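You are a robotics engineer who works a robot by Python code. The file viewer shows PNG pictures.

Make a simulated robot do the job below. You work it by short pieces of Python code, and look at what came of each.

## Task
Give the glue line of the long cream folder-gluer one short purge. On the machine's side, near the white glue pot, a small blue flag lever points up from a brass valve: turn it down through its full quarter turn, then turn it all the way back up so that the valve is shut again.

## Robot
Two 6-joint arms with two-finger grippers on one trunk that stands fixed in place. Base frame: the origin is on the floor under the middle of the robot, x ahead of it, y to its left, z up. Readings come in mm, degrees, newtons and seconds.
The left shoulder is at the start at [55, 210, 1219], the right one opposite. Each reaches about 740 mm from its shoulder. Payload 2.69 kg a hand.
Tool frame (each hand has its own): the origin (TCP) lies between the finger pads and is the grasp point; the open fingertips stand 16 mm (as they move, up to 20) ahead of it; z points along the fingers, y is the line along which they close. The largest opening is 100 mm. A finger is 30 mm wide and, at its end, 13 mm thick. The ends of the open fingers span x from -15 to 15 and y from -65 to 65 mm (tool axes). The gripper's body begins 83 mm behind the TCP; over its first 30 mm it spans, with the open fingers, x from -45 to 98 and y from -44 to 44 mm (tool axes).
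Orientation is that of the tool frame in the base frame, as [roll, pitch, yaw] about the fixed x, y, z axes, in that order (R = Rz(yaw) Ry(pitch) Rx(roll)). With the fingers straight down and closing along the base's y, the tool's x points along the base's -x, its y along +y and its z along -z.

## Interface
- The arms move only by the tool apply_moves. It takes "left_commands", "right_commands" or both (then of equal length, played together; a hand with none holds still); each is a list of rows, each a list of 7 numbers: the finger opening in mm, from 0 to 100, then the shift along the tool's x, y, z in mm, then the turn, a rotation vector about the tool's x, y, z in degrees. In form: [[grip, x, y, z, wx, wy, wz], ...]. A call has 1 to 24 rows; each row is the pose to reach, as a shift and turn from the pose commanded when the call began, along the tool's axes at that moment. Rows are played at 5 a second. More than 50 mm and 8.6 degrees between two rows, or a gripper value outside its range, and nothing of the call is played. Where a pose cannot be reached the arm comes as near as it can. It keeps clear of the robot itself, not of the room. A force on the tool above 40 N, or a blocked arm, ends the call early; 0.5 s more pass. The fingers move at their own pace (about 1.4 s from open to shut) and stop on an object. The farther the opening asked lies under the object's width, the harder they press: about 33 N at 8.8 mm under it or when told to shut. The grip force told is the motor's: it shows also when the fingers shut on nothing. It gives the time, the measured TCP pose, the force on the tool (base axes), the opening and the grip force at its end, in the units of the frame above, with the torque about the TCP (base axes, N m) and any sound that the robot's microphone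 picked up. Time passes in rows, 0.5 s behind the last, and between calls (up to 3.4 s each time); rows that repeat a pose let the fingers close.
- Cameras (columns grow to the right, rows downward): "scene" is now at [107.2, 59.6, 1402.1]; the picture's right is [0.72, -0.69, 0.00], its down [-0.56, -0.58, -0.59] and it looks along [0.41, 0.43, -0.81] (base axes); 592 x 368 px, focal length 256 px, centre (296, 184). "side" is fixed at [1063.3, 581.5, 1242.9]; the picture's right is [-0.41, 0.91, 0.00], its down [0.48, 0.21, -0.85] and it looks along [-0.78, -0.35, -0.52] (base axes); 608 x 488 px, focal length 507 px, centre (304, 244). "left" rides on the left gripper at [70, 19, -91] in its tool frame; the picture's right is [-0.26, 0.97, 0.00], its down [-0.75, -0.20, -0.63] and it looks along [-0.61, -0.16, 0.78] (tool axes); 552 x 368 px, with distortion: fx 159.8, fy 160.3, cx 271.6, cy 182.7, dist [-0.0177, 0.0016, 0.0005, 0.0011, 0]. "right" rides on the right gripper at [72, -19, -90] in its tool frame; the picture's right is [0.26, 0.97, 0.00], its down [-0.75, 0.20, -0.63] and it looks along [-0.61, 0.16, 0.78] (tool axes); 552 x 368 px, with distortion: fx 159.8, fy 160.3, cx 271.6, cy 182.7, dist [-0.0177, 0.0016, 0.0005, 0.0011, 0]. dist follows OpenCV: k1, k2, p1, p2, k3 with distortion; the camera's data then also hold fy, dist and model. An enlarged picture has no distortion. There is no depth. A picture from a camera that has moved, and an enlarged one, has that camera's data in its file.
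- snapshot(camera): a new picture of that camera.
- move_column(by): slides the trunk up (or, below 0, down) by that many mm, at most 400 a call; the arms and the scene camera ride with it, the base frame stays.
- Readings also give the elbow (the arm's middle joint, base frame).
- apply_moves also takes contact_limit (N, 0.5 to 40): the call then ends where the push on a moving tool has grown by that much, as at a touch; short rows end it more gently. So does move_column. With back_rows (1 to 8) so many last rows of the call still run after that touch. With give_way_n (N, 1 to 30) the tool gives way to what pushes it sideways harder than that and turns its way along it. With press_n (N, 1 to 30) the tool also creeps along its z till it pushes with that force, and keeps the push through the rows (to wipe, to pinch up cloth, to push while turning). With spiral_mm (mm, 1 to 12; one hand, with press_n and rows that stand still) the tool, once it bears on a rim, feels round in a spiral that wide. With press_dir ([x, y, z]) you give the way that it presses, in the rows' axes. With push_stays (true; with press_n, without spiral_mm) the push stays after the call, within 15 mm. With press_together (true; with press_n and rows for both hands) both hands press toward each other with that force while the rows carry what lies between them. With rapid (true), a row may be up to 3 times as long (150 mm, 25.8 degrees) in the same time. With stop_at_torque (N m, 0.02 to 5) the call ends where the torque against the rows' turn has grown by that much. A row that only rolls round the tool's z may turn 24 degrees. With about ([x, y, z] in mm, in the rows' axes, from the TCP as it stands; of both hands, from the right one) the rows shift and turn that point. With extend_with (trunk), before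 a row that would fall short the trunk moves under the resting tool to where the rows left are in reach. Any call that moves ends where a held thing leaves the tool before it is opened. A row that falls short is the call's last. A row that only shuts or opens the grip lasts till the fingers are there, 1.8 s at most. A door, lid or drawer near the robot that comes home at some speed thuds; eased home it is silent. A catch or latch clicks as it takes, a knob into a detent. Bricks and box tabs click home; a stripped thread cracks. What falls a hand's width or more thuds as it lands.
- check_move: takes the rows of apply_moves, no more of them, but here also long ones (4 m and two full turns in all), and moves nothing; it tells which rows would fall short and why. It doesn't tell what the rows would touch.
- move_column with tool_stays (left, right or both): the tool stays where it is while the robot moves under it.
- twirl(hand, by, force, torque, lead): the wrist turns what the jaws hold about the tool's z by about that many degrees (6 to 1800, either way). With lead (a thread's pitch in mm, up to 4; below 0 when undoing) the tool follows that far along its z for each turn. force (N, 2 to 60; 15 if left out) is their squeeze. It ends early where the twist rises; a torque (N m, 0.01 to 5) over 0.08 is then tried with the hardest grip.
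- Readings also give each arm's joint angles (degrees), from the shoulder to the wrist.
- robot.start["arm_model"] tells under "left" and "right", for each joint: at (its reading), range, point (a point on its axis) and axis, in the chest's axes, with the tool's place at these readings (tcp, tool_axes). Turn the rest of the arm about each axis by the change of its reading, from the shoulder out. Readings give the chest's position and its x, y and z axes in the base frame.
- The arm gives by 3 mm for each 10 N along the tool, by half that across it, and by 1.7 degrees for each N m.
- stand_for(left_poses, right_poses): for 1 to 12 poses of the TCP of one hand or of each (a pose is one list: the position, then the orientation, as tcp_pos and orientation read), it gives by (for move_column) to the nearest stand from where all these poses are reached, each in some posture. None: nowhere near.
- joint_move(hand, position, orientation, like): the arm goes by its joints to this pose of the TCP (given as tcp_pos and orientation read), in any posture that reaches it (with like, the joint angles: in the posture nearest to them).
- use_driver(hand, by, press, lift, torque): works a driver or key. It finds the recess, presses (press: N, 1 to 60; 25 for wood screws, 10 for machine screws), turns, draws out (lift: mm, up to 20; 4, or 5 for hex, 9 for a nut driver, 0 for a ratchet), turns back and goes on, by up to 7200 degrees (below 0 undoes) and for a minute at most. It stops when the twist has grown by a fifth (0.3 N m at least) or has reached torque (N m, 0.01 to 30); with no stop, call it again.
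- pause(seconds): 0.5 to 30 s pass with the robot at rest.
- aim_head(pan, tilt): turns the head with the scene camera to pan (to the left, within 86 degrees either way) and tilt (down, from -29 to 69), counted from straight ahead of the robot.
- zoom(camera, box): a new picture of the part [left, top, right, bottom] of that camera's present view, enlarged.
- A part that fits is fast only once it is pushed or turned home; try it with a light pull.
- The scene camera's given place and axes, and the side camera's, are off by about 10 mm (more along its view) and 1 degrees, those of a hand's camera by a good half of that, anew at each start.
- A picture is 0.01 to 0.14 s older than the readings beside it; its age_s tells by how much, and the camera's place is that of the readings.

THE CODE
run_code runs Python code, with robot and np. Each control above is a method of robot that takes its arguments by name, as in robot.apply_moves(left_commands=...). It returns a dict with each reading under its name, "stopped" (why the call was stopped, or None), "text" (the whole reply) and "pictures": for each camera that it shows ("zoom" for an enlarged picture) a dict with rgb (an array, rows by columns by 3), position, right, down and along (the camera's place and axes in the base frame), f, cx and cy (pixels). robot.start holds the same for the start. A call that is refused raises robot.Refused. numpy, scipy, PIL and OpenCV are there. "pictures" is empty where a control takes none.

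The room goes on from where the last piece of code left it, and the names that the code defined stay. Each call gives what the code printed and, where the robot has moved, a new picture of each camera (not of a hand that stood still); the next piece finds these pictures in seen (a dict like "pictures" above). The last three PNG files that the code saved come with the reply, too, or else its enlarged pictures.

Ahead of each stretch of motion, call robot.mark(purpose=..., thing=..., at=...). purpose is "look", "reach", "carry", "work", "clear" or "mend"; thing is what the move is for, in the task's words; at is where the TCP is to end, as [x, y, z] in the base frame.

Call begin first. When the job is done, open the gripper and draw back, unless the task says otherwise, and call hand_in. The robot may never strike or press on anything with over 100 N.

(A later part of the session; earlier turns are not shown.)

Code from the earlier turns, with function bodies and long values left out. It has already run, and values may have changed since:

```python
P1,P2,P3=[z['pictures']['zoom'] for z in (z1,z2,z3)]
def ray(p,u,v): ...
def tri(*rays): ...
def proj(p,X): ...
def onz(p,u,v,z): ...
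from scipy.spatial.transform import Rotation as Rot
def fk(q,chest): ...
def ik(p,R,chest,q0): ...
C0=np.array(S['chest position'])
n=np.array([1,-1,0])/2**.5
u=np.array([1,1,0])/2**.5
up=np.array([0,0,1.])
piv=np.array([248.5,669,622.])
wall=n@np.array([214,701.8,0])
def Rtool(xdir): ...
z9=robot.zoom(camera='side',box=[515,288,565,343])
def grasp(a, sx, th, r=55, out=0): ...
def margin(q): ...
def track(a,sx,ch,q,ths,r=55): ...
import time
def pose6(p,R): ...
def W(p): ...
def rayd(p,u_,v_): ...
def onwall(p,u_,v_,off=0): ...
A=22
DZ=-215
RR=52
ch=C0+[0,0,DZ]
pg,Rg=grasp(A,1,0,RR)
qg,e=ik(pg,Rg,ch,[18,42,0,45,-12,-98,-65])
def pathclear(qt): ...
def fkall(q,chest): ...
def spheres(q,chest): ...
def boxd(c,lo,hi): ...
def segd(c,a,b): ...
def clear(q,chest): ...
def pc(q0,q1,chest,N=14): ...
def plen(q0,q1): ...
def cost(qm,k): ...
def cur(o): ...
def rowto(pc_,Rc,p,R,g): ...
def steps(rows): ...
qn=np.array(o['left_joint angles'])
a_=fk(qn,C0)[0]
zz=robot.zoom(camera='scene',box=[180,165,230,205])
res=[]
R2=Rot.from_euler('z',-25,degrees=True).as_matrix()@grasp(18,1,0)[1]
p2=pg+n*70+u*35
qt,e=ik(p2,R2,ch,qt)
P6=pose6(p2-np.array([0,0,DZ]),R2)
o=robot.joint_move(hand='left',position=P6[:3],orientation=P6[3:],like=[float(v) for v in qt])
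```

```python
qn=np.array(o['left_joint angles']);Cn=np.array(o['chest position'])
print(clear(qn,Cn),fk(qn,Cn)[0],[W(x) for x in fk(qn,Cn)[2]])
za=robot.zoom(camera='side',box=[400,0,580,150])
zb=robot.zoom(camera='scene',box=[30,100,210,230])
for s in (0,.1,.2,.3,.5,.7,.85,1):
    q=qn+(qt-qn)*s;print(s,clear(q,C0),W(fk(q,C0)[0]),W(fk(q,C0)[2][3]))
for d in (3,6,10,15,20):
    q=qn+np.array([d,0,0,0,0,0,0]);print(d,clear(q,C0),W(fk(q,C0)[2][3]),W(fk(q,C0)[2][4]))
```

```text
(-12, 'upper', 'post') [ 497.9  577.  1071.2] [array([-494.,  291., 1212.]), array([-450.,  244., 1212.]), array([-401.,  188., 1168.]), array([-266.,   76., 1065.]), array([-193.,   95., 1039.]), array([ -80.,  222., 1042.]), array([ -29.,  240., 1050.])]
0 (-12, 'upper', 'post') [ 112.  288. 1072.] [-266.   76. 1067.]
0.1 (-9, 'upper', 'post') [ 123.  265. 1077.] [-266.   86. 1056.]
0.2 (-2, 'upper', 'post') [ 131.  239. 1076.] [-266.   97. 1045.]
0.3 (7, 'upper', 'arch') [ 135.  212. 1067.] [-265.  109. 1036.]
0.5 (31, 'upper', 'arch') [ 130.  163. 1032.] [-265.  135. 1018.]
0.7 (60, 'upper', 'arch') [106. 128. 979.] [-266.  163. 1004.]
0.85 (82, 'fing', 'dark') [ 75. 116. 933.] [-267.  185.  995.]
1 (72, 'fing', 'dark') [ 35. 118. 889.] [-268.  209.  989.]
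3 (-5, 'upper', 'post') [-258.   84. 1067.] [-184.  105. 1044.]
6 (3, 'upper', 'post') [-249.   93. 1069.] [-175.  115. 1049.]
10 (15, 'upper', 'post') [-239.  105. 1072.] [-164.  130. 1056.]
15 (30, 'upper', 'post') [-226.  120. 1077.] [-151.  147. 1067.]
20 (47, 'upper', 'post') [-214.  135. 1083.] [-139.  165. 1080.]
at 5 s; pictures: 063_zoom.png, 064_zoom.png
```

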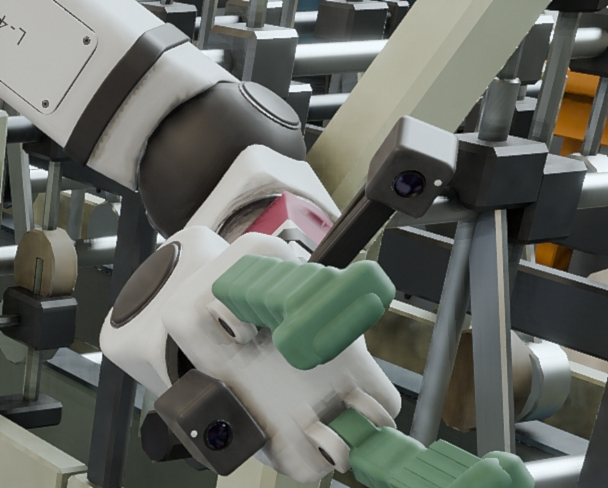

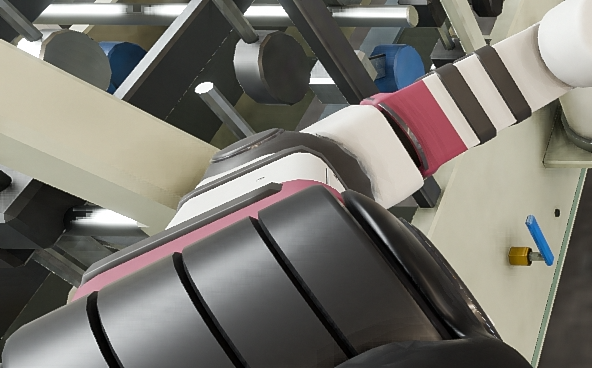

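```python
ppre=pg+n*40+up*18
qt,e=ik(ppre,Rg,ch,qg);print(qt,e,clear(qt,ch))
qc=qn+(qt-qn)*0.35;qc[0]=22;qc[1]=57;qc[3]=72
def bez(s): return (1-s)**2*qn+2*s*(1-s)*qc+s*s*qt
pc_,Rc=cur(o)
off=pc_-fk(qn,C0)[0]
print(off)
N=18
tt=np.linspace(0,1,N+1)[1:];ss=0.45*tt+0.55*(3*tt**2-2*tt**3)
rows=[]
for s in ss:
    p,R,P=fk(bez(s),C0);rows.append(rowto(pc_,Rc,p+off*(1-s),R,60))
    print(round(s,2),bez(s).round(),W(p),W(P[3]),clear(bez(s),C0))
print(steps(rows),robot.check_move(left_commands=rows)['text'])
```

```text
[  23.2   38.     0.    43.1  -24.  -104.9  -66.2] 2.9341904733115455e-13 (67, 'fing', 'wall')
[ 1.2 -1.  -0.4]
0.03 [ -3.  60.   0.  77. -82. -25.  10.] [ 116.  288. 1086.] [-262.   80. 1066.] (-9, 'upper', 'post')
0.07 [ -1.  59.   0.  76. -80. -27.   8.] [ 122.  287. 1103.] [-257.   87. 1066.] (-4, 'upper', 'post')
0.12 [  1.  59.   0.  76. -78. -30.   5.] [ 129.  283. 1121.] [-251.   94. 1065.] (2, 'upper', 'post')
0.17 [  4.  58.   0.  75. -76. -33.   2.] [ 136.  275. 1138.] [-246.  103. 1064.] (9, 'upper', 'post')
0.23 [  6.  58.   0.  74. -73. -37.  -2.] [ 142.  264. 1153.] [-240.  112. 1063.] (17, 'upper', 'post')
0.29 [  9.  57.   0.  72. -70. -42.  -6.] [ 149.  249. 1163.] [-235.  122. 1062.] (26, 'upper', 'post')
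0.36 [ 11.  56.   0.  70. -66. -47. -11.] [ 154.  230. 1166.] [-230.  132. 1060.] (35, 'upper', 'post')
0.43 [ 14.  54.   0.  68. -62. -52. -16.] [ 157.  209. 1163.] [-226.  142. 1058.] (45, 'upper', 'post')
0.5 [ 16.  53.   0.  66. -58. -58. -21.] [ 158.  186. 1150.] [-223.  153. 1056.] (55, 'upper', 'post')
0.57 [ 18.  51.   0.  64. -54. -64. -27.] [ 156.  163. 1130.] [-221.  163. 1053.] (65, 'upper', 'post')
0.64 [ 19.  50.   0.  61. -49. -70. -33.] [ 148.  142. 1102.] [-220.  174. 1049.] (74, 'upper', 'post')
0.71 [ 20.  48.   0.  58. -45. -76. -38.] [ 136.  124. 1070.] [-220.  183. 1045.] (78, 'fing', 'thin')
0.77 [ 21.  46.   0.  55. -41. -82. -44.] [ 118.  110. 1035.] [-221.  193. 1040.] (71, 'fing', 'thin')
0.83 [ 22.  44.   0.  52. -37. -87. -50.] [  96.   99. 1000.] [-223.  201. 1035.] (80, 'fing', 'thin')
0.88 [ 23.  42.   0.  49. -33. -93. -55.] [ 70.  92. 969.] [-225.  209. 1031.] (72, 'fing', 'dark')
0.93 [ 23.  41.   0.  47. -29. -98. -59.] [ 44.  89. 943.] [-228.  215. 1026.] (61, 'fing', 'dark')
0.97 [  23.   39.    0.   45.  -26. -102.  -63.] [ 20.  88. 922.] [-230.  220. 1022.] (62, 'fing', 'dark')
1.0 [  23.   38.    0.   43.  -24. -105.  -66.] [ -0.  88. 907.] [-233.  225. 1019.] (65, 'fing', 'dark')
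(np.float64(42.27384327956329), np.float64(11.535832430372173)) every row is in reach
at 5 s; pictures: scene, side
```

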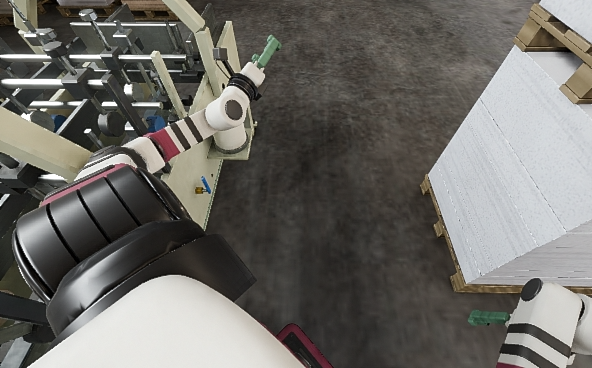

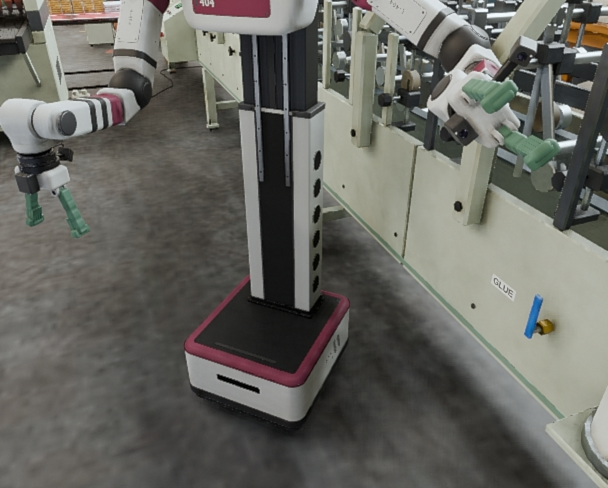

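```python
qc=qn+(qt-qn)*0.4;qc[0]=17;qc[1]=53;qc[3]=66
sg=np.linspace(0,1,101);F=[fk(bez(s),C0) for s in sg]
dl=[max(np.linalg.norm(b[0]-a[0])/45,np.degrees(Rot.from_matrix(a[1].T@b[1]).magnitude())/7.8) for a,b in zip(F,F[1:])]
cl=np.r_[0,np.cumsum(dl)];print(cl[-1])
N=min(24,int(np.ceil(cl[-1]))+2)
w=np.ones(N);w[0]=.5;w[1]=.8;w[-1]=.45;w[-2]=.8
ss=np.interp(np.cumsum(w)/w.sum()*cl[-1],cl,sg)
rows=[rowto(pc_,Rc,fk(bez(s),C0)[0]+off*(1-s),fk(bez(s),C0)[1],60) for s in ss]
cs=[clear(bez(s),C0)[0] for s in ss];print(N,cs,steps(rows))
ck=robot.check_move(left_commands=rows)['text'];print(ck)
if steps(rows)[1]<8.6 and 'every row' in ck and min(cs[6:])>15:
    robot.mark(purpose='mend',thing='elbow off the post, on to the blue flag lever',at=[float(v) for v in fk(qt,C0)[0]])
    o=robot.apply_moves(left_commands=rows);print(o['text'])
```

```text
17.32369846962889
20 [-9, -2, 6, 16, 25, 34, 43, 51, 59, 67, 66, 62, 65, 75, 71, 61, 57, 59, 63, 65] (np.float64(25.49061693790659), np.float64(7.284447101855949))
every row is in reach
t: 9.8
left_tcp_pos: [275.0, 639.8, 906.1]
left_orientation: [-178.7, -68.0, 133.7]
left_ft_force: [-0.4, -0.2, -0.3]
left_wrist_torque: [-0.05, 0.03, -0.01]
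left_grip_width: 60.0
left_finger_force: 0.1
left_joint angles: [22.4, 38.3, 0.0, 44.7, -23.6, -105.6, -67.0]
left_elbow: [207.9, 380.6, 1016.6]
right_tcp_pos: [466.8, -212.9, 765.0]
right_orientation: [180.0, -0.1, -180.0]
right_ft_force: [0.4, -0.8, 0.1]
right_wrist_torque: [-0.01, 0.01, 0.01]
right_grip_width: 100.0
right_finger_force: 0.0
right_joint angles: [26.4, -2.0, 0.0, 72.8, -0.1, -98.0, 8.4]
right_elbow: [223.9, -187.6, 966.0]
left joints allow a turn about the tool's z of: [100.0, -230.0]
the left forearm leant on something, up to 4 N
trunk travel left (down, up): [-770.0, 170.0]
chest position: [1.5, -0.1, 1212.4]
chest axes: [[1.0, 0.0, -0.0001], [0.0, 1.0, -0.0001], [0.0001, 0.0001, 1.0]]
head pan, tilt: [46.1, 53.7]
stops so far: 1
at 10 s; pictures: scene, left, side
```

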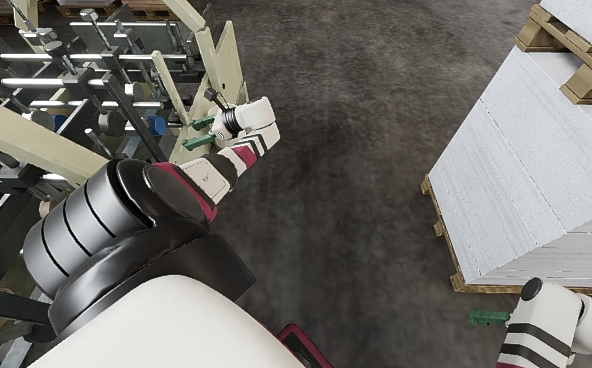

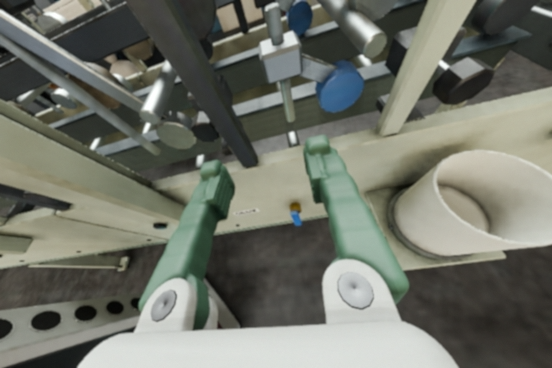

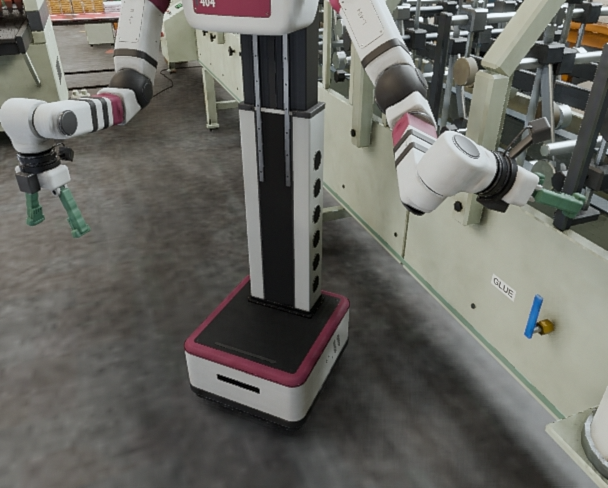

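```python
qn=np.array(o['left_joint angles'])
print([clear(qn,C0+[0,0,d]) for d in (0,-50,-100,-150,-215)])
zl1=robot.zoom(camera='left',box=[266,190,326,235])
p_,_=cur(o)
robot.mark(purpose='reach',thing='blue flag lever',at=[float(p_[0]),float(p_[1]),float(p_[2]+DZ)])
o=robot.move_column(by=DZ);print(o['text'])
```

```text
[(63, 'fing', 'dark'), (63, 'fing', 'dark'), (63, 'fing', 'dark'), (65, 'fing', 'wall'), (65, 'fing', 'wall')]
t: 13.0
left_tcp_pos: [274.8, 640.3, 692.5]
left_orientation: [-179.1, -67.9, 134.0]
left_ft_force: [0.3, -0.5, 0.4]
left_wrist_torque: [0.0, -0.02, 0.0]
left_grip_width: 60.0
left_finger_force: 0.0
left_joint angles: [22.7, 38.2, 0.0, 43.6, -23.6, -104.9, -66.5]
left_elbow: [205.0, 377.3, 808.5]
right_tcp_pos: [466.8, -212.8, 550.8]
right_orientation: [180.0, -0.1, -180.0]
right_ft_force: [0.0, 0.1, -0.6]
right_wrist_torque: [0.0, 0.03, -0.01]
right_grip_width: 100.0
right_finger_force: 0.1
right_joint angles: [26.5, -1.9, 0.0, 72.2, -0.1, -97.4, 8.4]
right_elbow: [221.8, -189.4, 752.9]
trunk travel left (down, up): [-555.0, 385.0]
chest position: [0.3, 1.0, 1000.5]
chest axes: [[1.0, 0.0, -0.0001], [0.0, 1.0, -0.0001], [0.0001, 0.0001, 1.0]]
head pan, tilt: [46.1, 53.7]
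stops so far: 1
at 13 s; pictures: scene, right, left, side, 070_zoom.png
```

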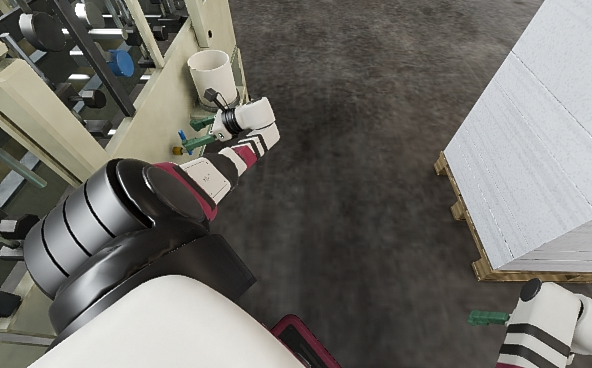

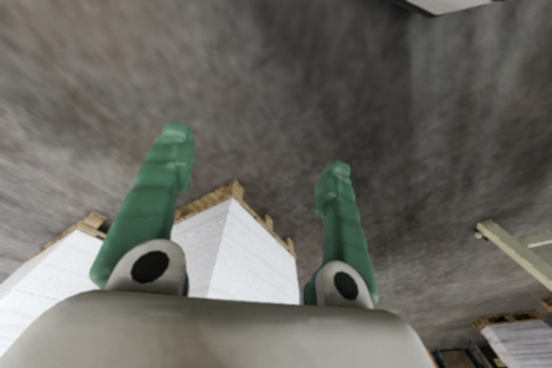

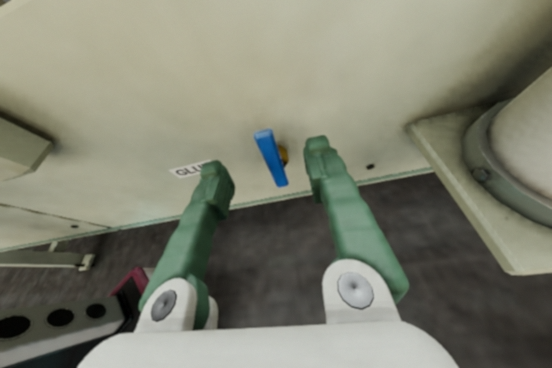

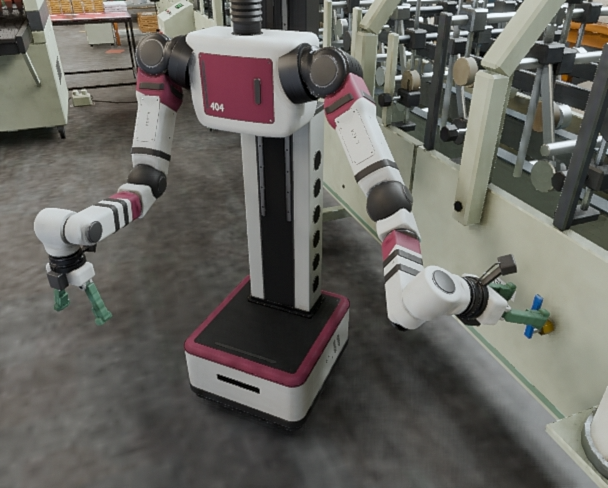

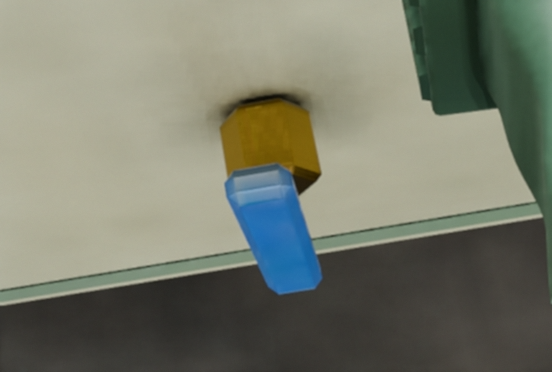

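```python
zl2=robot.zoom(camera='left',box=[216,115,336,195])
zs2=robot.zoom(camera='side',box=[480,270,580,350])
zc2=robot.zoom(camera='scene',box=[160,110,230,165])
L2=zl2['pictures']['zoom'];L1=zl1['pictures']['zoom'];S2=zs2['pictures']['zoom'];C2=zc2['pictures']['zoom']
for nm,P in (('L1',L1),('L2',L2),('S2',S2),('C2',C2)):
    print(nm,'top',proj(P,piv+up*82),'bot',proj(P,piv-up*10),'piv',proj(P,piv))
p_,R_=cur(o)
for nm,P in (('L2',L2),('S2',S2),('C2',C2)):
    print(nm,[proj(P,p_+R_@np.array([0,sy*36,17])) for sy in (1,-1)])
```

```text
L1 top [276.3 191.4] bot [312.7 284.4] piv [309.5 276.2]
L2 top [217.9  83.6] bot [313.8 324.1] piv [307.1 307.4]
S2 top [363.9 159.7] bot [290.3 402.9] piv [297.9 377.7]
C2 top [198.4 144.4] bot [271.5 296.6] piv [264.3 281.5]
L2 [array([454.9, 208.2]), array([ 58.7, 295.3])]
S2 [array([371.8, 299.7]), array([195.9, 152.1])]
C2 [array([289.4, 122.7]), array([243.6, 240.8])]
at 13 s; pictures: 073_zoom.png, 074_zoom.png, 075_zoom.png
```

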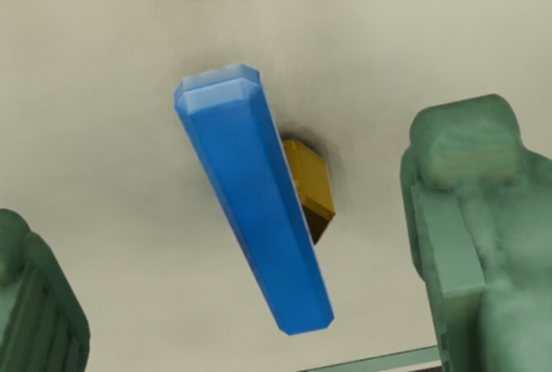

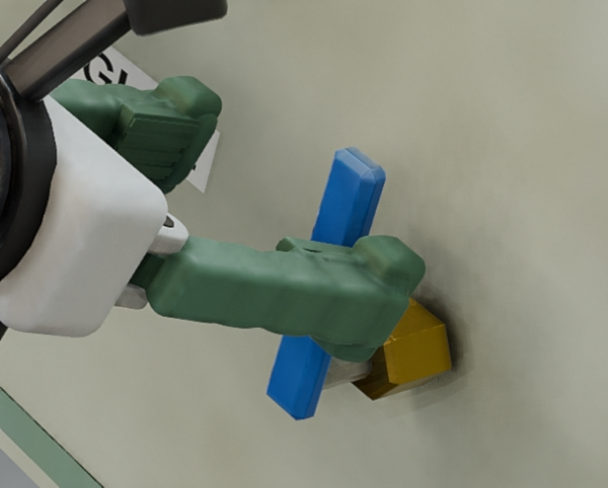

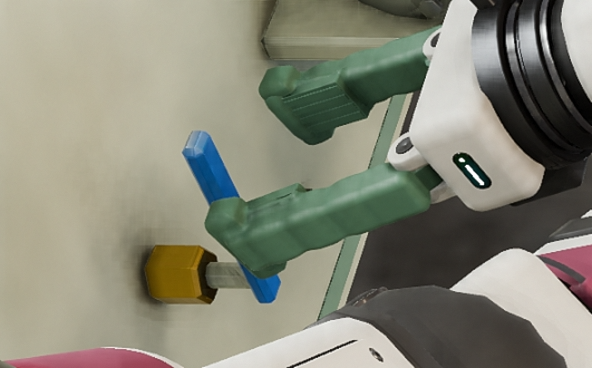

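```python
Z9=z9['pictures']['zoom'];C1=zz['pictures']['zoom']
def Wf(p): return np.array([u@(p-piv),n@p-wall,p[2]]).round(1)
rt=[ray(L2,215,80),ray(L1,259,177),ray(P2,333,266),ray(S2,359,157),ray(Z9,297,73),ray(C2,195,140),ray(C1,276,114)]
for sel in ([0,1,2],[0,1,2,3,4,5,6],[0,3],[0,5],[3,5]):
    x,e=tri(*[rt[i] for i in sel]);print('top',sel,Wf(x),np.array(e))
# outer lower edge
rb=[ray(L2,310,332),ray(L1,297,292),ray(Z9,184,432),ray(S2,283,406),ray(C1,353,252),ray(P2,221,182)]
for sel in ([0,1,5],[0,1,2,3,4,5],[0,3]):
    x,e=tri(*[rb[i] for i in sel]);print('bot',sel,Wf(x),np.array(e))
rs_=[ray(Z9,298,361),ray(C1,279,235),ray(C2,210,275),ray(P2,281,141)]
x,e=tri(*rs_);print('stem',Wf(x),np.array(e))
# stem height against the lever's ends, in the side view alone
def onplane_u(P,a,b,u0):
    o_,d=ray(P,a,b);return o_+d*((u@piv+u0-u@o_)/(u@d))
for nm,ab in (('top',(297,73)),('stem@brass',(298,361)),('stem@lever',(245,378)),('bot',(184,432))): print(nm,Wf(onplane_u(Z9,*ab,-1)))
print('tcp',Wf(p_))
```

```text
top [0, 1, 2] [ -1.7  45.9 705. ] [1.8 2.5 1.3]
top [0, 1, 2, 3, 4, 5, 6] [ -0.6  47.3 705.5] [0.7 4.1 0.7 1.6 2.1 1.1 3. ]
top [0, 3] [  0.1  49.5 705.9] [0.5 0.5]
top [0, 5] [  0.   47.4 705.7] [0.7 0.7]
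top [3, 5] [ -0.4  48.  705.7] [1.3 1.3]
bot [0, 1, 5] [ -4.   49.  608.6] [2.4 1.4 2. ]
bot [0, 1, 2, 3, 4, 5] [ -1.6  50.1 611.5] [0.5 3.5 1.3 1.3 5.7 4.6]
bot [0, 3] [ -1.6  48.4 609.7] [0.1 0.1]
stem [  0.3  24.7 624.2] [0.8 3.1 1.3 4. ]
top [ -1.   47.8 703.1]
stem@brass [ -1.   22.5 621.3]
stem@lever [ -1.   36.3 621. ]
bot [ -1.   49.1 610.3]
tcp [ -1.7  86.5 692.5]
at 13 s; pictures: none, as the robot has not moved
```

```python
piv=piv+u*(-0.9)+up*0.5
pg,Rg=grasp(A,1,0,RR)
from scipy.spatial.transform import Slerp
p_,R_=cur(o)
sl=Slerp([0,1],Rot.from_matrix([R_,Rg]))
rows=[rowto(p_,R_,p_+(pg-p_)*s,sl(s).as_matrix(),g) for s,g in ((.2,54),(.5,46),(.78,39),(.94,33),(1,28))]
print(np.array(rows))
robot.mark(purpose='reach',thing='blue flag lever',at=[float(v) for v in pg])
o=robot.apply_moves(left_commands=rows);print(o['text'])
print(Wf(cur(o)[0]))
zl3=robot.zoom(camera='left',box=[206,90,336,210])
```

```text
[[54.  -0.4  0.2  8.6  0.   0.  -0.1]
 [46.  -1.   0.4 21.4  0.   0.  -0.2]
 [39.  -1.6  0.6 33.4  0.   0.1 -0.3]
 [33.  -1.9  0.7 40.2  0.   0.1 -0.4]
 [28.  -2.   0.8 42.8  0.   0.1 -0.4]]
t: 14.3
left_tcp_pos: [247.0, 669.1, 674.0]
left_orientation: [179.9, -68.0, 135.2]
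left_ft_force: [0.3, 0.0, 0.1]
left_wrist_torque: [-0.02, -0.01, -0.06]
left_grip_width: 27.4
left_finger_force: 0.1
left_joint angles: [21.1, 40.0, 0.0, 37.1, -21.7, -97.1, -64.0]
left_elbow: [198.1, 390.5, 808.1]
right_tcp_pos: [466.9, -212.6, 550.6]
right_orientation: [180.0, -0.1, -180.0]
right_ft_force: [0.0, -0.4, 0.1]
right_wrist_torque: [0.02, 0.01, 0.04]
right_grip_width: 100.0
right_finger_force: 0.0
right_joint angles: [26.5, -1.9, 0.0, 72.2, -0.1, -97.4, 8.4]
right_elbow: [221.8, -189.4, 752.9]
left joints allow a turn about the tool's z of: [100.0, -230.0]
trunk travel left (down, up): [-555.0, 385.0]
chest position: [0.3, 1.0, 1000.5]
chest axes: [[1.0, 0.0, -0.0001], [0.0, 1.0, -0.0001], [0.0001, 0.0001, 1.0]]
head pan, tilt: [46.1, 53.7]
stops so far: 1
[ -0.1  46.5 674. ]
at 14 s; pictures: scene, left, side, 077_zoom.png
```

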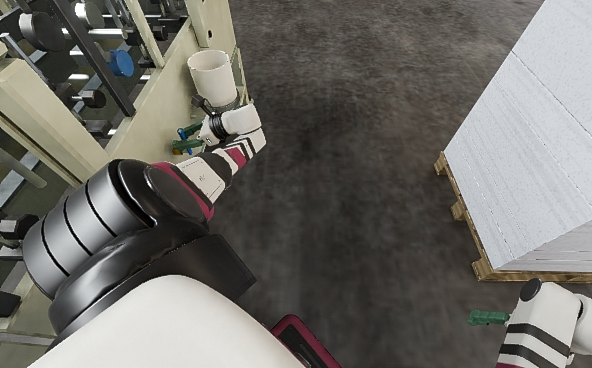

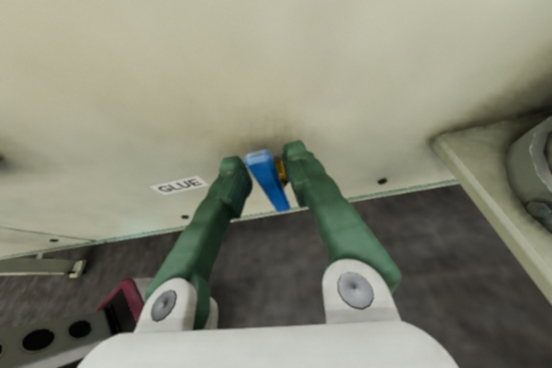

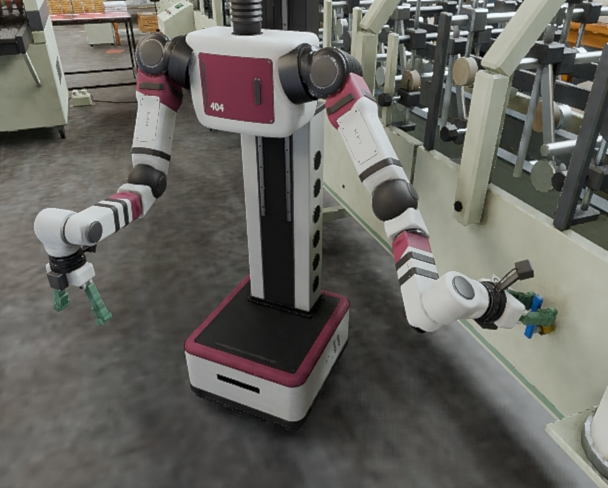

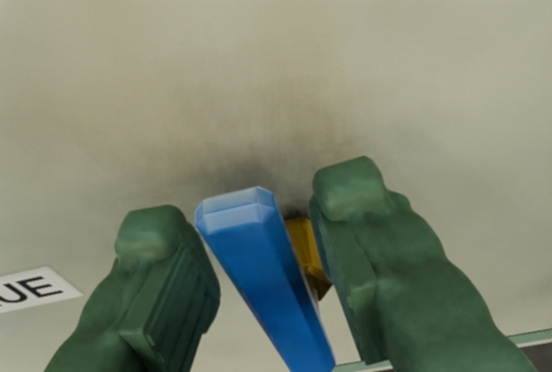

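```python
robot.mark(purpose='reach',thing='blue flag lever',at=[float(v) for v in pg])
o=robot.apply_moves(left_commands=[[8,0,0,0,0,0,0]]);print(o['text'])
p_,R_=cur(o);print(Wf(p_))
def arc(p_,R_,ths,g,pv=None):
    pv=piv if pv is None else pv
    rows=[]
    for th in ths:
        Q=Rot.from_rotvec(n*np.radians(th)).as_matrix()
        rows.append(rowto(p_,R_,pv+Q@(p_-pv),Q@R_,g))
    return rows
print(robot.check_move(left_commands=arc(p_,R_,np.linspace(0,94,17)[1:],8))['text'])
```

```text
t: 16.1
left_tcp_pos: [248.1, 670.6, 672.5]
left_orientation: [179.3, -67.9, 135.4]
left_ft_force: [2.9, 4.3, 0.0]
left_mean force: [1.52, 2.6, -0.01]
left_wrist_torque: [0.01, 0.0, -0.05]
left_grip_width: 15.3
left_finger_force: 19.8
left_joint angles: [21.1, 40.1, 0.0, 37.0, -21.7, -96.7, -63.9]
left_elbow: [198.1, 390.5, 808.1]
right_tcp_pos: [467.0, -212.4, 550.5]
right_orientation: [-179.9, -0.1, -180.0]
right_ft_force: [0.5, 0.2, 0.7]
right_mean force: [-0.03, -0.15, 0.15]
right_wrist_torque: [0.02, -0.02, -0.03]
right_grip_width: 100.0
right_finger_force: 0.1
right_joint angles: [26.5, -1.9, 0.0, 72.1, -0.1, -97.3, 8.4]
right_elbow: [221.8, -189.4, 752.9]
left joints allow a turn about the tool's z of: [100.0, -230.0]
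trunk travel left (down, up): [-555.0, 385.0]
chest position: [-0.4, 0.3, 1000.1]
chest axes: [[1.0, -0.0002, -0.0005], [0.0002, 1.0, -0.0007], [0.0005, 0.0007, 1.0]]
head pan, tilt: [46.1, 53.7]
stops so far: 1
[  1.7  46.2 672.5]
every row is in reach
at 16 s; pictures: scene, left, side
```

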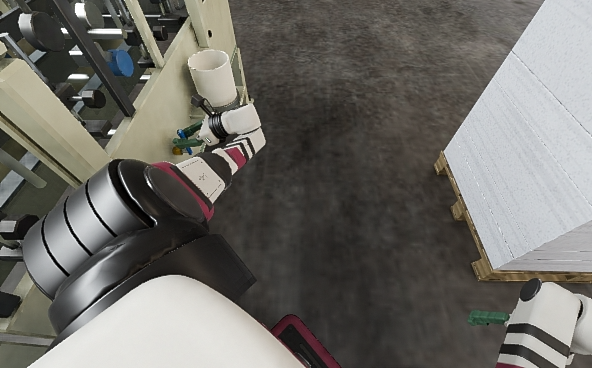

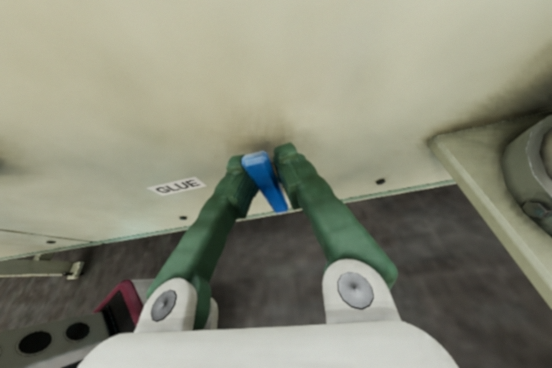

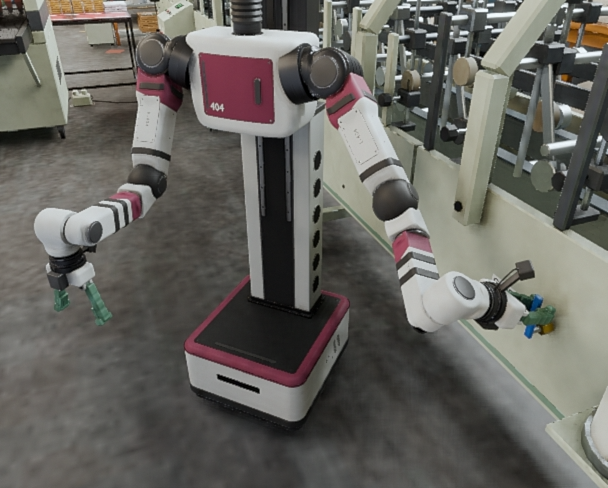

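```python
piv=piv+u*1.8
pcmd=np.array([247.0,669.1,674.0]);Rcmd=Rg
pA=piv+up*51+n*(46.4-(n@piv-wall));RA=Rg
def at_angle(th,pv=None):
    pv=piv if pv is None else pv
    Q=Rot.from_rotvec(n*np.radians(th)).as_matrix();return pv+Q@(pA-pv),Q@RA
def angle(o):
    p,R=cur(o);d=p-piv
    return round(np.degrees(Rot.from_matrix(R@RA.T).as_rotvec()@n),1),round(np.degrees(np.arctan2(-d@u,d[2])),1),round(np.hypot(d@u,d[2]),1)
def FW(o,k='left_ft_force'): f=np.array(o[k]);return np.array([f@u,f@n,f[2]]).round(2)
ths=[2,5.5]+list(np.linspace(10,85,15))+[88,90,92,94]
rows=[rowto(pcmd,Rcmd,*at_angle(t),8) for t in ths];print(steps(rows))
robot.mark(purpose='work',thing='blue flag lever',at=[float(v) for v in at_angle(90)[0]])
o=robot.apply_moves(left_commands=rows,contact_limit=13);print(o['text'])
print(angle(o),FW(o),FW(o,'left_wrist_torque'))
```

```text
(np.float64(4.766752075388714), np.float64(5.357142857142877))
t: 17.5
left_tcp_pos: [245.0, 670.2, 672.9]
left_orientation: [158.6, -66.9, 153.6]
left_ft_force: [2.1, 5.0, -1.5]
left_wrist_torque: [-0.15, 0.26, -0.07]
left_grip_width: 14.8
left_finger_force: 20.2
left_joint angles: [16.2, 39.9, 0.0, 45.3, -22.7, -97.6, -57.1]
left_elbow: [173.7, 391.8, 798.3]
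right_tcp_pos: [468.3, -209.8, 552.0]
right_orientation: [-179.9, -0.1, -179.9]
right_ft_force: [-0.1, 0.1, -0.1]
right_wrist_torque: [0.04, 0.01, 0.02]
right_grip_width: 100.0
right_finger_force: 0.1
right_joint angles: [26.5, -2.0, 0.0, 72.2, -0.1, -97.4, 8.4]
right_elbow: [221.8, -189.4, 752.9]
left joints allow a turn about the tool's z of: [110.0, -220.0]
trunk travel left (down, up): [-557.0, 383.0]
chest position: [-0.9, 1.7, 1000.5]
chest axes: [[1.0, 0.0004, -0.0007], [-0.0004, 1.0, -0.0019], [0.0007, 0.0019, 1.0]]
head pan, tilt: [46.1, 53.7]
stops so far: 1
stopped in row 5 (left hand): the force on the tool changed by as much as was asked; the commanded pose now lies on the row's line, as far along as the tool got
(np.float64(8.2), np.float64(2.9), np.float64(50.5)) [ 5.  -2.  -1.5] [ 0.1 -0.3 -0.1]
at 18 s; pictures: scene, left, side
```

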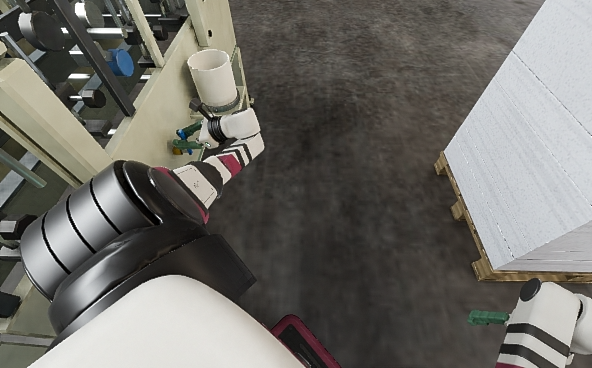

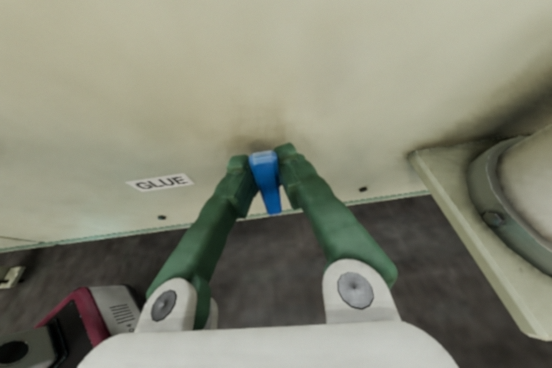

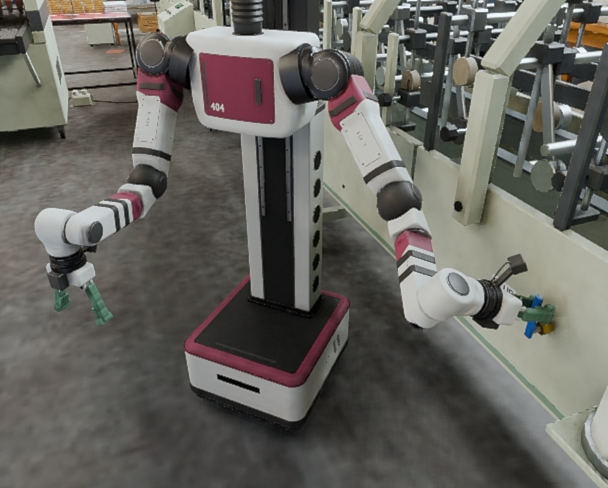

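```python
zs3=robot.zoom(camera='side',box=[480,270,580,350])
t0=time.time()
def track2(a0,a1,dz,r):
    ch=C0+[0,0,dz];q=np.array([22,40,0,35,-42,-105,-68.]);m=[];qs=[]
    for th in (0,-15,-30,-45,-60,-75,-94):
        a=a0+(a1-a0)*min(1,-th/90)
        q,e=ik(*grasp(a,1,th,r),ch,q)
        if e>.5: return None
        qs.append(q)
    qs=np.array(qs)
    return round(115+qs[:,5].min(),1),round(qs[:,3].min(),1),round(172+qs[:,6].min()),qs[0].round(),qs[-1].round()
for a0,a1 in ((0,0),(-8,-8),(-15,-15),(-22,-22),(5,-15),(10,-25),(22,-25)):
  for r in (32,45):
    for dz in (-260,-290,-320,-345,-370,-400):
        t=track2(a0,a1,dz,r)
        if t: print(a0,a1,r,dz,*t)
print(time.time()-t0)
```

```text
0 0 32 -370 3.2 7.3 17 [  19.   45.    0.   50.  -41. -112.  -78.] [  38.   42.    0.    7.  -47.  -93. -155.]
0 0 32 -400 0.3 27.5 6 [  18.   48.    0.   56.  -40. -115.  -83.] [  30.   45.    0.   28.  -44. -101. -166.]
-8 -8 32 -320 13.6 12.6 21 [  26.   39.    0.   20.  -50. -101.  -61.] [  30.   38.    0.   13.  -48.  -87. -151.]
-8 -8 32 -345 9.1 29.4 12 [  22.   41.    0.   33.  -49. -106.  -69.] [  24.   41.    0.   29.  -45.  -94. -160.]
-8 -8 32 -370 5.9 38.9 6 [  20.   44.    0.   41.  -49. -109.  -75.] [  21.   43.    0.   39.  -44.  -98. -166.]
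-8 -8 32 -400 3.1 47.0 1 [  18.   46.    0.   49.  -48. -112.  -81.] [  20.   45.    0.   47.  -42. -102. -171.]
-8 -8 45 -345 7.3 14.5 17 [  21.   42.    0.   37.  -49. -108.  -72.] [  32.   41.    0.   15.  -48.  -88. -155.]
-8 -8 45 -370 4.6 29.2 9 [  19.   45.    0.   45.  -49. -110.  -77.] [  26.   43.    0.   29.  -45.  -94. -163.]
-8 -8 45 -400 2.1 39.3 2 [  18.   48.    0.   51.  -48. -113.  -83.] [  24.   45.    0.   39.  -43.  -98. -170.]
-15 -15 32 -345 11.7 19.8 8 [  26.   40.    0.   20.  -56. -103.  -62.] [  15.   41.    0.   45.  -44.  -94. -164.]
-15 -15 32 -370 8.0 32.1 3 [  22.   42.    0.   32.  -55. -107.  -70.] [  14.   43.    0.   52.  -43.  -98. -169.]
-15 -15 45 -320 15.2 8.2 16 [  31.   39.    0.    8.  -56. -100.  -56.] [  23.   39.    0.   26.  -48.  -86. -156.]
-15 -15 45 -345 9.5 27.0 10 [  23.   41.    0.   27.  -55. -105.  -67.] [  19.   41.    0.   38.  -46.  -91. -162.]
-15 -15 45 -370 6.6 36.6 5 [  20.   44.    0.   37.  -55. -108.  -74.] [  17.   43.    0.   45.  -44.  -94. -167.]
-22 -22 32 -370 10.0 19.6 2 [  25.   41.    0.   20.  -61. -105.  -64.] [   7.   44.    0.   62.  -42.  -95. -170.]
-22 -22 45 -345 12.6 8.9 7 [  29.   40.    0.    9.  -62. -102.  -57.] [  12.   42.    0.   50.  -45.  -89. -165.]
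-22 -22 45 -370 8.4 26.6 2 [  23.   43.    0.   27.  -61. -107.  -68.] [  10.   44.    0.   57.  -42.  -92. -170.]
5 -15 32 -320 8.0 11.8 13 [  20.   42.    0.   42.  -37. -107.  -71.] [  18.   39.    0.   36.  -46.  -90. -159.]
5 -15 32 -345 4.4 28.4 8 [  19.   44.    0.   49.  -36. -111.  -75.] [  15.   41.    0.   45.  -44.  -94. -164.]
5 -15 32 -370 1.4 37.5 3 [  18.   47.    0.   54.  -36. -114.  -79.] [  14.   43.    0.   52.  -43.  -98. -169.]
5 -15 45 -345 2.7 23.9 10 [  18.   46.    0.   52.  -36. -112.  -77.] [  19.   41.    0.   38.  -46.  -91. -162.]
5 -15 45 -370 0.0 34.2 5 [  18.   48.    0.   57.  -35. -115.  -81.] [  17.   43.    0.   45.  -44.  -94. -167.]
10 -25 32 -320 6.0 15.8 9 [  19.   44.    0.   48.  -31. -109.  -73.] [   7.   40.    0.   53.  -46.  -87. -163.]
10 -25 32 -345 2.4 30.3 5 [  18.   46.    0.   54.  -31. -113.  -77.] [   6.   42.    0.   60.  -44.  -91. -167.]
10 -25 45 -320 4.1 8.5 11 [  18.   45.    0.   51.  -31. -111.  -75.] [  11.   40.    0.   47.  -47.  -85. -161.]
10 -25 45 -345 0.8 26.8 6 [  18.   47.    0.   57.  -30. -114.  -78.] [   9.   42.    0.   55.  -44.  -88. -166.]
13.038353204727173
at 18 s; pictures: 084_zoom.png
```

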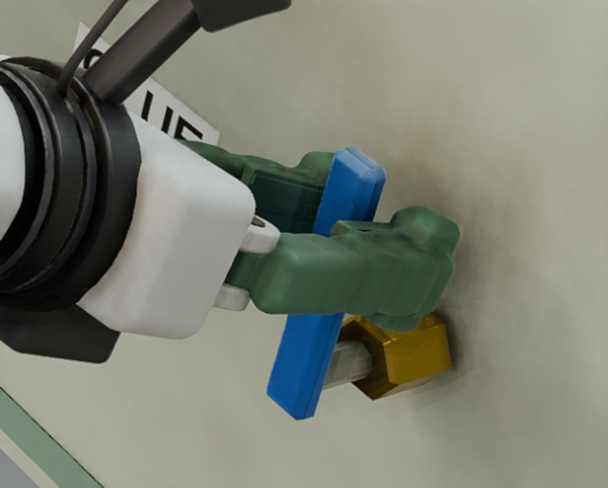

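```python
Cn=np.array(o['chest position']);dzn=Cn[2]-C0[2];print(dzn)
for a,r,dz in ((-12,42,-335),(-12,45,-340),(-13,45,-338),(-12,40,-335),(-10,42,-340)):
    print(a,r,dz,track2(a,a,dz,r))
A2,R2r,DZ2=-12,44,-340
ch2=C0+[0,0,DZ2]
q=np.array([22,41,0,31,-52,-106,-69.])
for th in (0,-15,-30,-45,-60,-75,-90,-94):
    q,e=ik(*grasp(A2,1,th,R2r),ch2,q)
    cam=[(round(boxd(np.array([u@(c-piv),n@c-wall,c[2]]),[170,0,560],[370,170,620])-r_)) for c,r_,nm in spheres(q,ch2)]
    print(th,q,round(e,2),clear(q,ch2),min(cam))
for a in (16,12,8,4):
  for yaw in (0,-5,-10):
    for r in (44,52,60):
        p,R=grasp(a,1,0,r);R=Rot.from_euler('z',yaw,degrees=True).as_matrix()@R
        qa,ea=ik(p,R,Cn,qg);qb,eb=ik(p,R,ch2,qg)
        if ea<.5 and eb<.5: print(a,yaw,r,'j4 now',qa[3].round(),'j6 low',qb[5].round())
```

```text
-212.4000000000001
-12 42 -335 (np.float64(10.5), np.float64(26.1), 14, array([  24.,   40.,    0.,   26.,  -53., -105.,  -66.]), array([  24.,   40.,    0.,   28.,  -47.,  -90., -158.]))
-12 45 -340 (np.float64(9.3), np.float64(27.7), 13, array([  23.,   41.,    0.,   30.,  -53., -106.,  -68.]), array([  24.,   40.,    0.,   28.,  -47.,  -89., -159.]))
-13 45 -338 (np.float64(9.9), np.float64(27.2), 13, array([  24.,   41.,    0.,   27.,  -54., -105.,  -67.]), array([  23.,   40.,    0.,   30.,  -47.,  -89., -159.]))
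-12 40 -335 (np.float64(10.8), np.float64(25.1), 13, array([  24.,   40.,    0.,   25.,  -53., -104.,  -65.]), array([  23.,   40.,    0.,   30.,  -46.,  -90., -159.]))
-10 42 -340 (np.float64(9.0), np.float64(24.0), 14, array([  22.,   41.,    0.,   32.,  -51., -106.,  -69.]), array([  26.,   40.,    0.,   24.,  -47.,  -90., -158.]))
0 [  22.9   41.1    0.    29.4  -52.8 -105.6  -67.7] 0.0 (27, 'fing', 'wall') 106
-15 [  23.1   41.2    0.    29.   -53.6 -102.3  -82.4] 0.0 (27, 'fing', 'wall') 92
-30 [ 23.3  41.2   0.   28.6 -53.7 -99.1 -96.9] 0.0 (27, 'fing', 'wall') 83
-45 [  23.4   41.1    0.    28.4  -53.   -96.1 -111.4] 0.0 (27, 'fing', 'wall') 74
-60 [  23.6   40.9    0.    28.3  -51.6  -93.5 -125.9] 0.0 (27, 'fing', 'wall') 54
-75 [  23.7   40.7    0.    28.3  -49.6  -91.4 -140.5] 0.0 (27, 'fing', 'wall') 43
-90 [  23.8   40.5    0.    28.5  -47.1  -90.1 -155.2] 0.0 (27, 'fing', 'wall') 44
-94 [  23.8   40.4    0.    28.6  -46.4  -89.9 -159.2] 0.0 (27, 'fing', 'wall') 46
16 -10 44 j4 now 44.0 j6 low -114.0
16 -10 52 j4 now 47.0 j6 low -115.0
12 -5 44 j4 now 25.0 j6 low -114.0
12 -5 52 j4 now 30.0 j6 low -115.0
12 -10 44 j4 now 38.0 j6 low -112.0
12 -10 52 j4 now 41.0 j6 low -113.0
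12 -10 60 j4 now 44.0 j6 low -114.0
8 -5 44 j4 now 9.0 j6 low -112.0
8 -5 52 j4 now 20.0 j6 low -113.0
8 -5 60 j4 now 26.0 j6 low -114.0
8 -10 44 j4 now 30.0 j6 low -111.0
8 -10 52 j4 now 34.0 j6 low -112.0
8 -10 60 j4 now 38.0 j6 low -113.0
4 -5 60 j4 now 12.0 j6 low -112.0
4 -10 44 j4 now 20.0 j6 low -109.0
4 -10 52 j4 now 26.0 j6 low -110.0
4 -10 60 j4 now 31.0 j6 low -111.0
at 18 s; pictures: none, as the robot has not moved
```

```python
p_,R_=cur(o)
pm,Rm=grasp(3,1,0,49);Rm=Rot.from_euler('z',-12,degrees=True).as_matrix()@Rm;pm=pm+n*1
qa,ea=ik(pm,Rm,Cn,qg);qb,eb=ik(pm,Rm,ch2,qg);print(qa,ea,qb,eb,clear(qa,Cn),clear(qb,ch2))
pb,Rb=at_angle(1.0)
pest=p_-u*1.0   # commanded pose is a little ahead of the measured one
sl=Slerp([0,1],Rot.from_matrix([Rb,Rm]))
pmid,Rmid=at_angle(4.0)
rows=[rowto(pest,R_,(p_+pb)/2,Rmid,24),rowto(pest,R_,pb,Rb,34),rowto(pest,R_,pb,sl(.06).as_matrix(),44)]
rows+=[rowto(pest,R_,pb+(pm-pb)*s,sl(s).as_matrix(),46) for s in (.25,.5,.75,.92,1)]
print(steps(rows));ck=robot.check_move(left_commands=rows)['text'];print(ck)
if 'every row' in ck:
    robot.mark(purpose='mend',thing='new grip on the blue flag lever for the clockwise turn',at=[float(v) for v in pm])
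    o=robot.apply_moves(left_commands=rows);print(o['text']);print(Wf(cur(o)[0]))
```

```text
[ 18.7  33.6   0.   26.9 -46.3 -89.2 -55.9] 2.0438262021866335e-13 [   8.    45.6    0.    67.6  -38.2 -108.7  -80.5] 3.110121181873734e-13 (16, 'fing', 'wall') (16, 'fing', 'wall')
(np.float64(2.1290806607920083), np.float64(5.593997884861351))
every row is in reach
t: 19.5
left_tcp_pos: [250.9, 667.8, 673.7]
left_orientation: [172.1, -87.1, 131.1]
left_ft_force: [0.0, 0.6, 0.5]
left_wrist_torque: [0.01, 0.02, 0.0]
left_grip_width: 45.8
left_finger_force: 0.0
left_joint angles: [18.6, 33.8, 0.0, 27.5, -46.2, -89.6, -55.9]
left_elbow: [189.2, 366.9, 785.2]
right_tcp_pos: [466.3, -212.9, 550.8]
right_orientation: [180.0, -0.1, -180.0]
right_ft_force: [-0.6, 0.0, 0.0]
right_wrist_torque: [0.01, 0.01, 0.01]
right_grip_width: 100.0
right_finger_force: 0.0
right_joint angles: [26.5, -1.9, 0.0, 72.1, -0.1, -97.3, 8.4]
right_elbow: [221.8, -189.4, 752.9]
left joints allow a turn about the tool's z of: [110.0, -220.0]
trunk travel left (down, up): [-557.0, 383.0]
chest position: [0.2, -1.4, 999.2]
chest axes: [[1.0, 0.0, -0.0001], [0.0, 1.0, -0.0002], [0.0001, 0.0002, 1.0]]
head pan, tilt: [46.1, 53.7]
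stops so far: 1
[ -0.1  50.1 673.7]
at 19 s; pictures: scene, left, side
```

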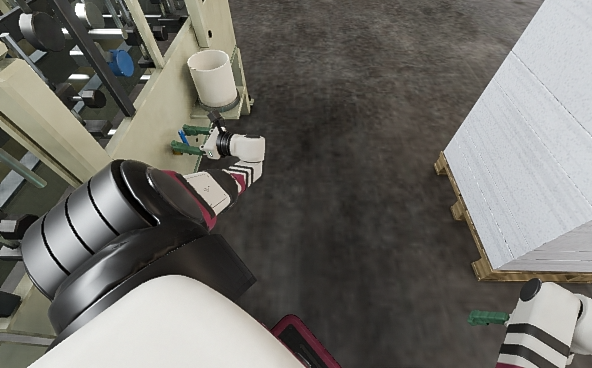

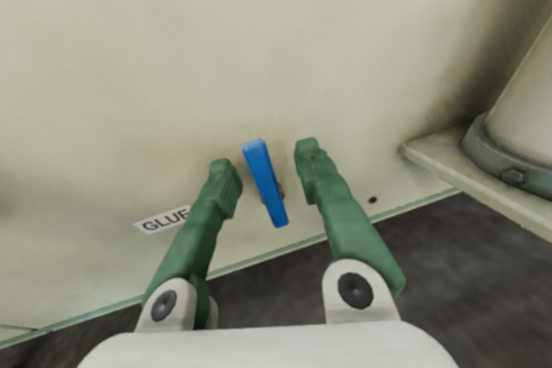

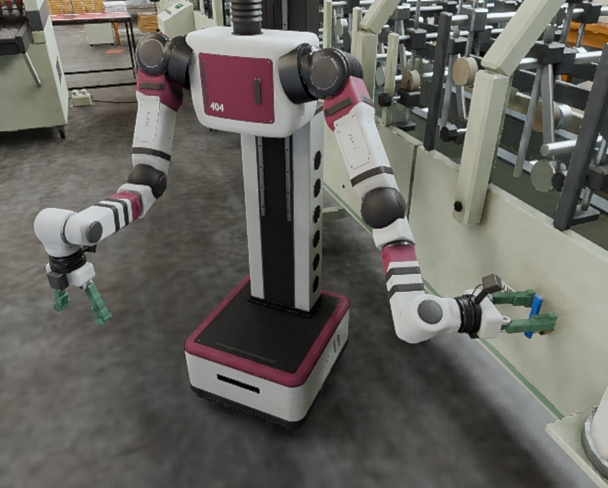

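```python
p_,R_=cur(o);Cn=np.array(o['chest position']);by=float(ch2[2]-Cn[2]);print(by)
q=np.array(o['left_joint angles']);mins=[]
for s in (0,.33,.66,1):
    c_=Cn+[0,0,by*s];q,e=ik(p_,R_,c_,q)
    mins.append(min(round(n@c-wall-r_) for c,r_,nm in spheres(q,c_) if nm in('upper','elb2','fore')));print(q,mins[-1])
if min(mins)>70:
    robot.mark(purpose='mend',thing='new grip on the blue flag lever for the clockwise turn',at=[float(v) for v in p_])
    o=robot.move_column(by=by,tool_stays='left');print(o['text']);print(Wf(cur(o)[0]))
```

```text
-126.29999999999995
[ 18.8  34.    0.   27.2 -46.1 -89.4 -56. ] 164
[ 12.9  37.4   0.   45.8 -43.2 -97.6 -66.3] 131
[  10.    41.3    0.    57.8  -40.8 -103.5  -73.8] 109
[   8.5   45.8    0.    67.1  -38.3 -108.7  -80.3] 91
t: 22.0
left_tcp_pos: [251.0, 668.1, 674.0]
left_orientation: [171.3, -87.1, 131.7]
left_ft_force: [-0.5, -0.5, -0.7]
left_wrist_torque: [0.01, 0.01, -0.01]
left_grip_width: 45.8
left_finger_force: 0.0
left_joint angles: [8.5, 45.3, 0.0, 66.8, -38.7, -108.5, -79.9]
left_elbow: [138.1, 415.1, 677.4]
right_tcp_pos: [467.7, -211.6, 425.6]
right_orientation: [180.0, -0.1, -180.0]
right_ft_force: [-0.8, -0.5, 0.3]
right_wrist_torque: [-0.04, -0.01, -0.01]
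right_grip_width: 100.0
right_finger_force: 0.1
right_joint angles: [26.5, -1.9, 0.0, 71.6, -0.1, -96.8, 8.4]
right_elbow: [225.2, -191.3, 625.3]
trunk travel left (down, up): [-431.0, 509.0]
chest position: [0.5, -0.1, 876.1]
chest axes: [[1.0, 0.0, -0.0001], [0.0, 1.0, -0.0001], [0.0001, 0.0001, 1.0]]
head pan, tilt: [46.1, 53.7]
stops so far: 1
[  0.2  50.  674. ]
at 22 s; pictures: scene, right, side
```

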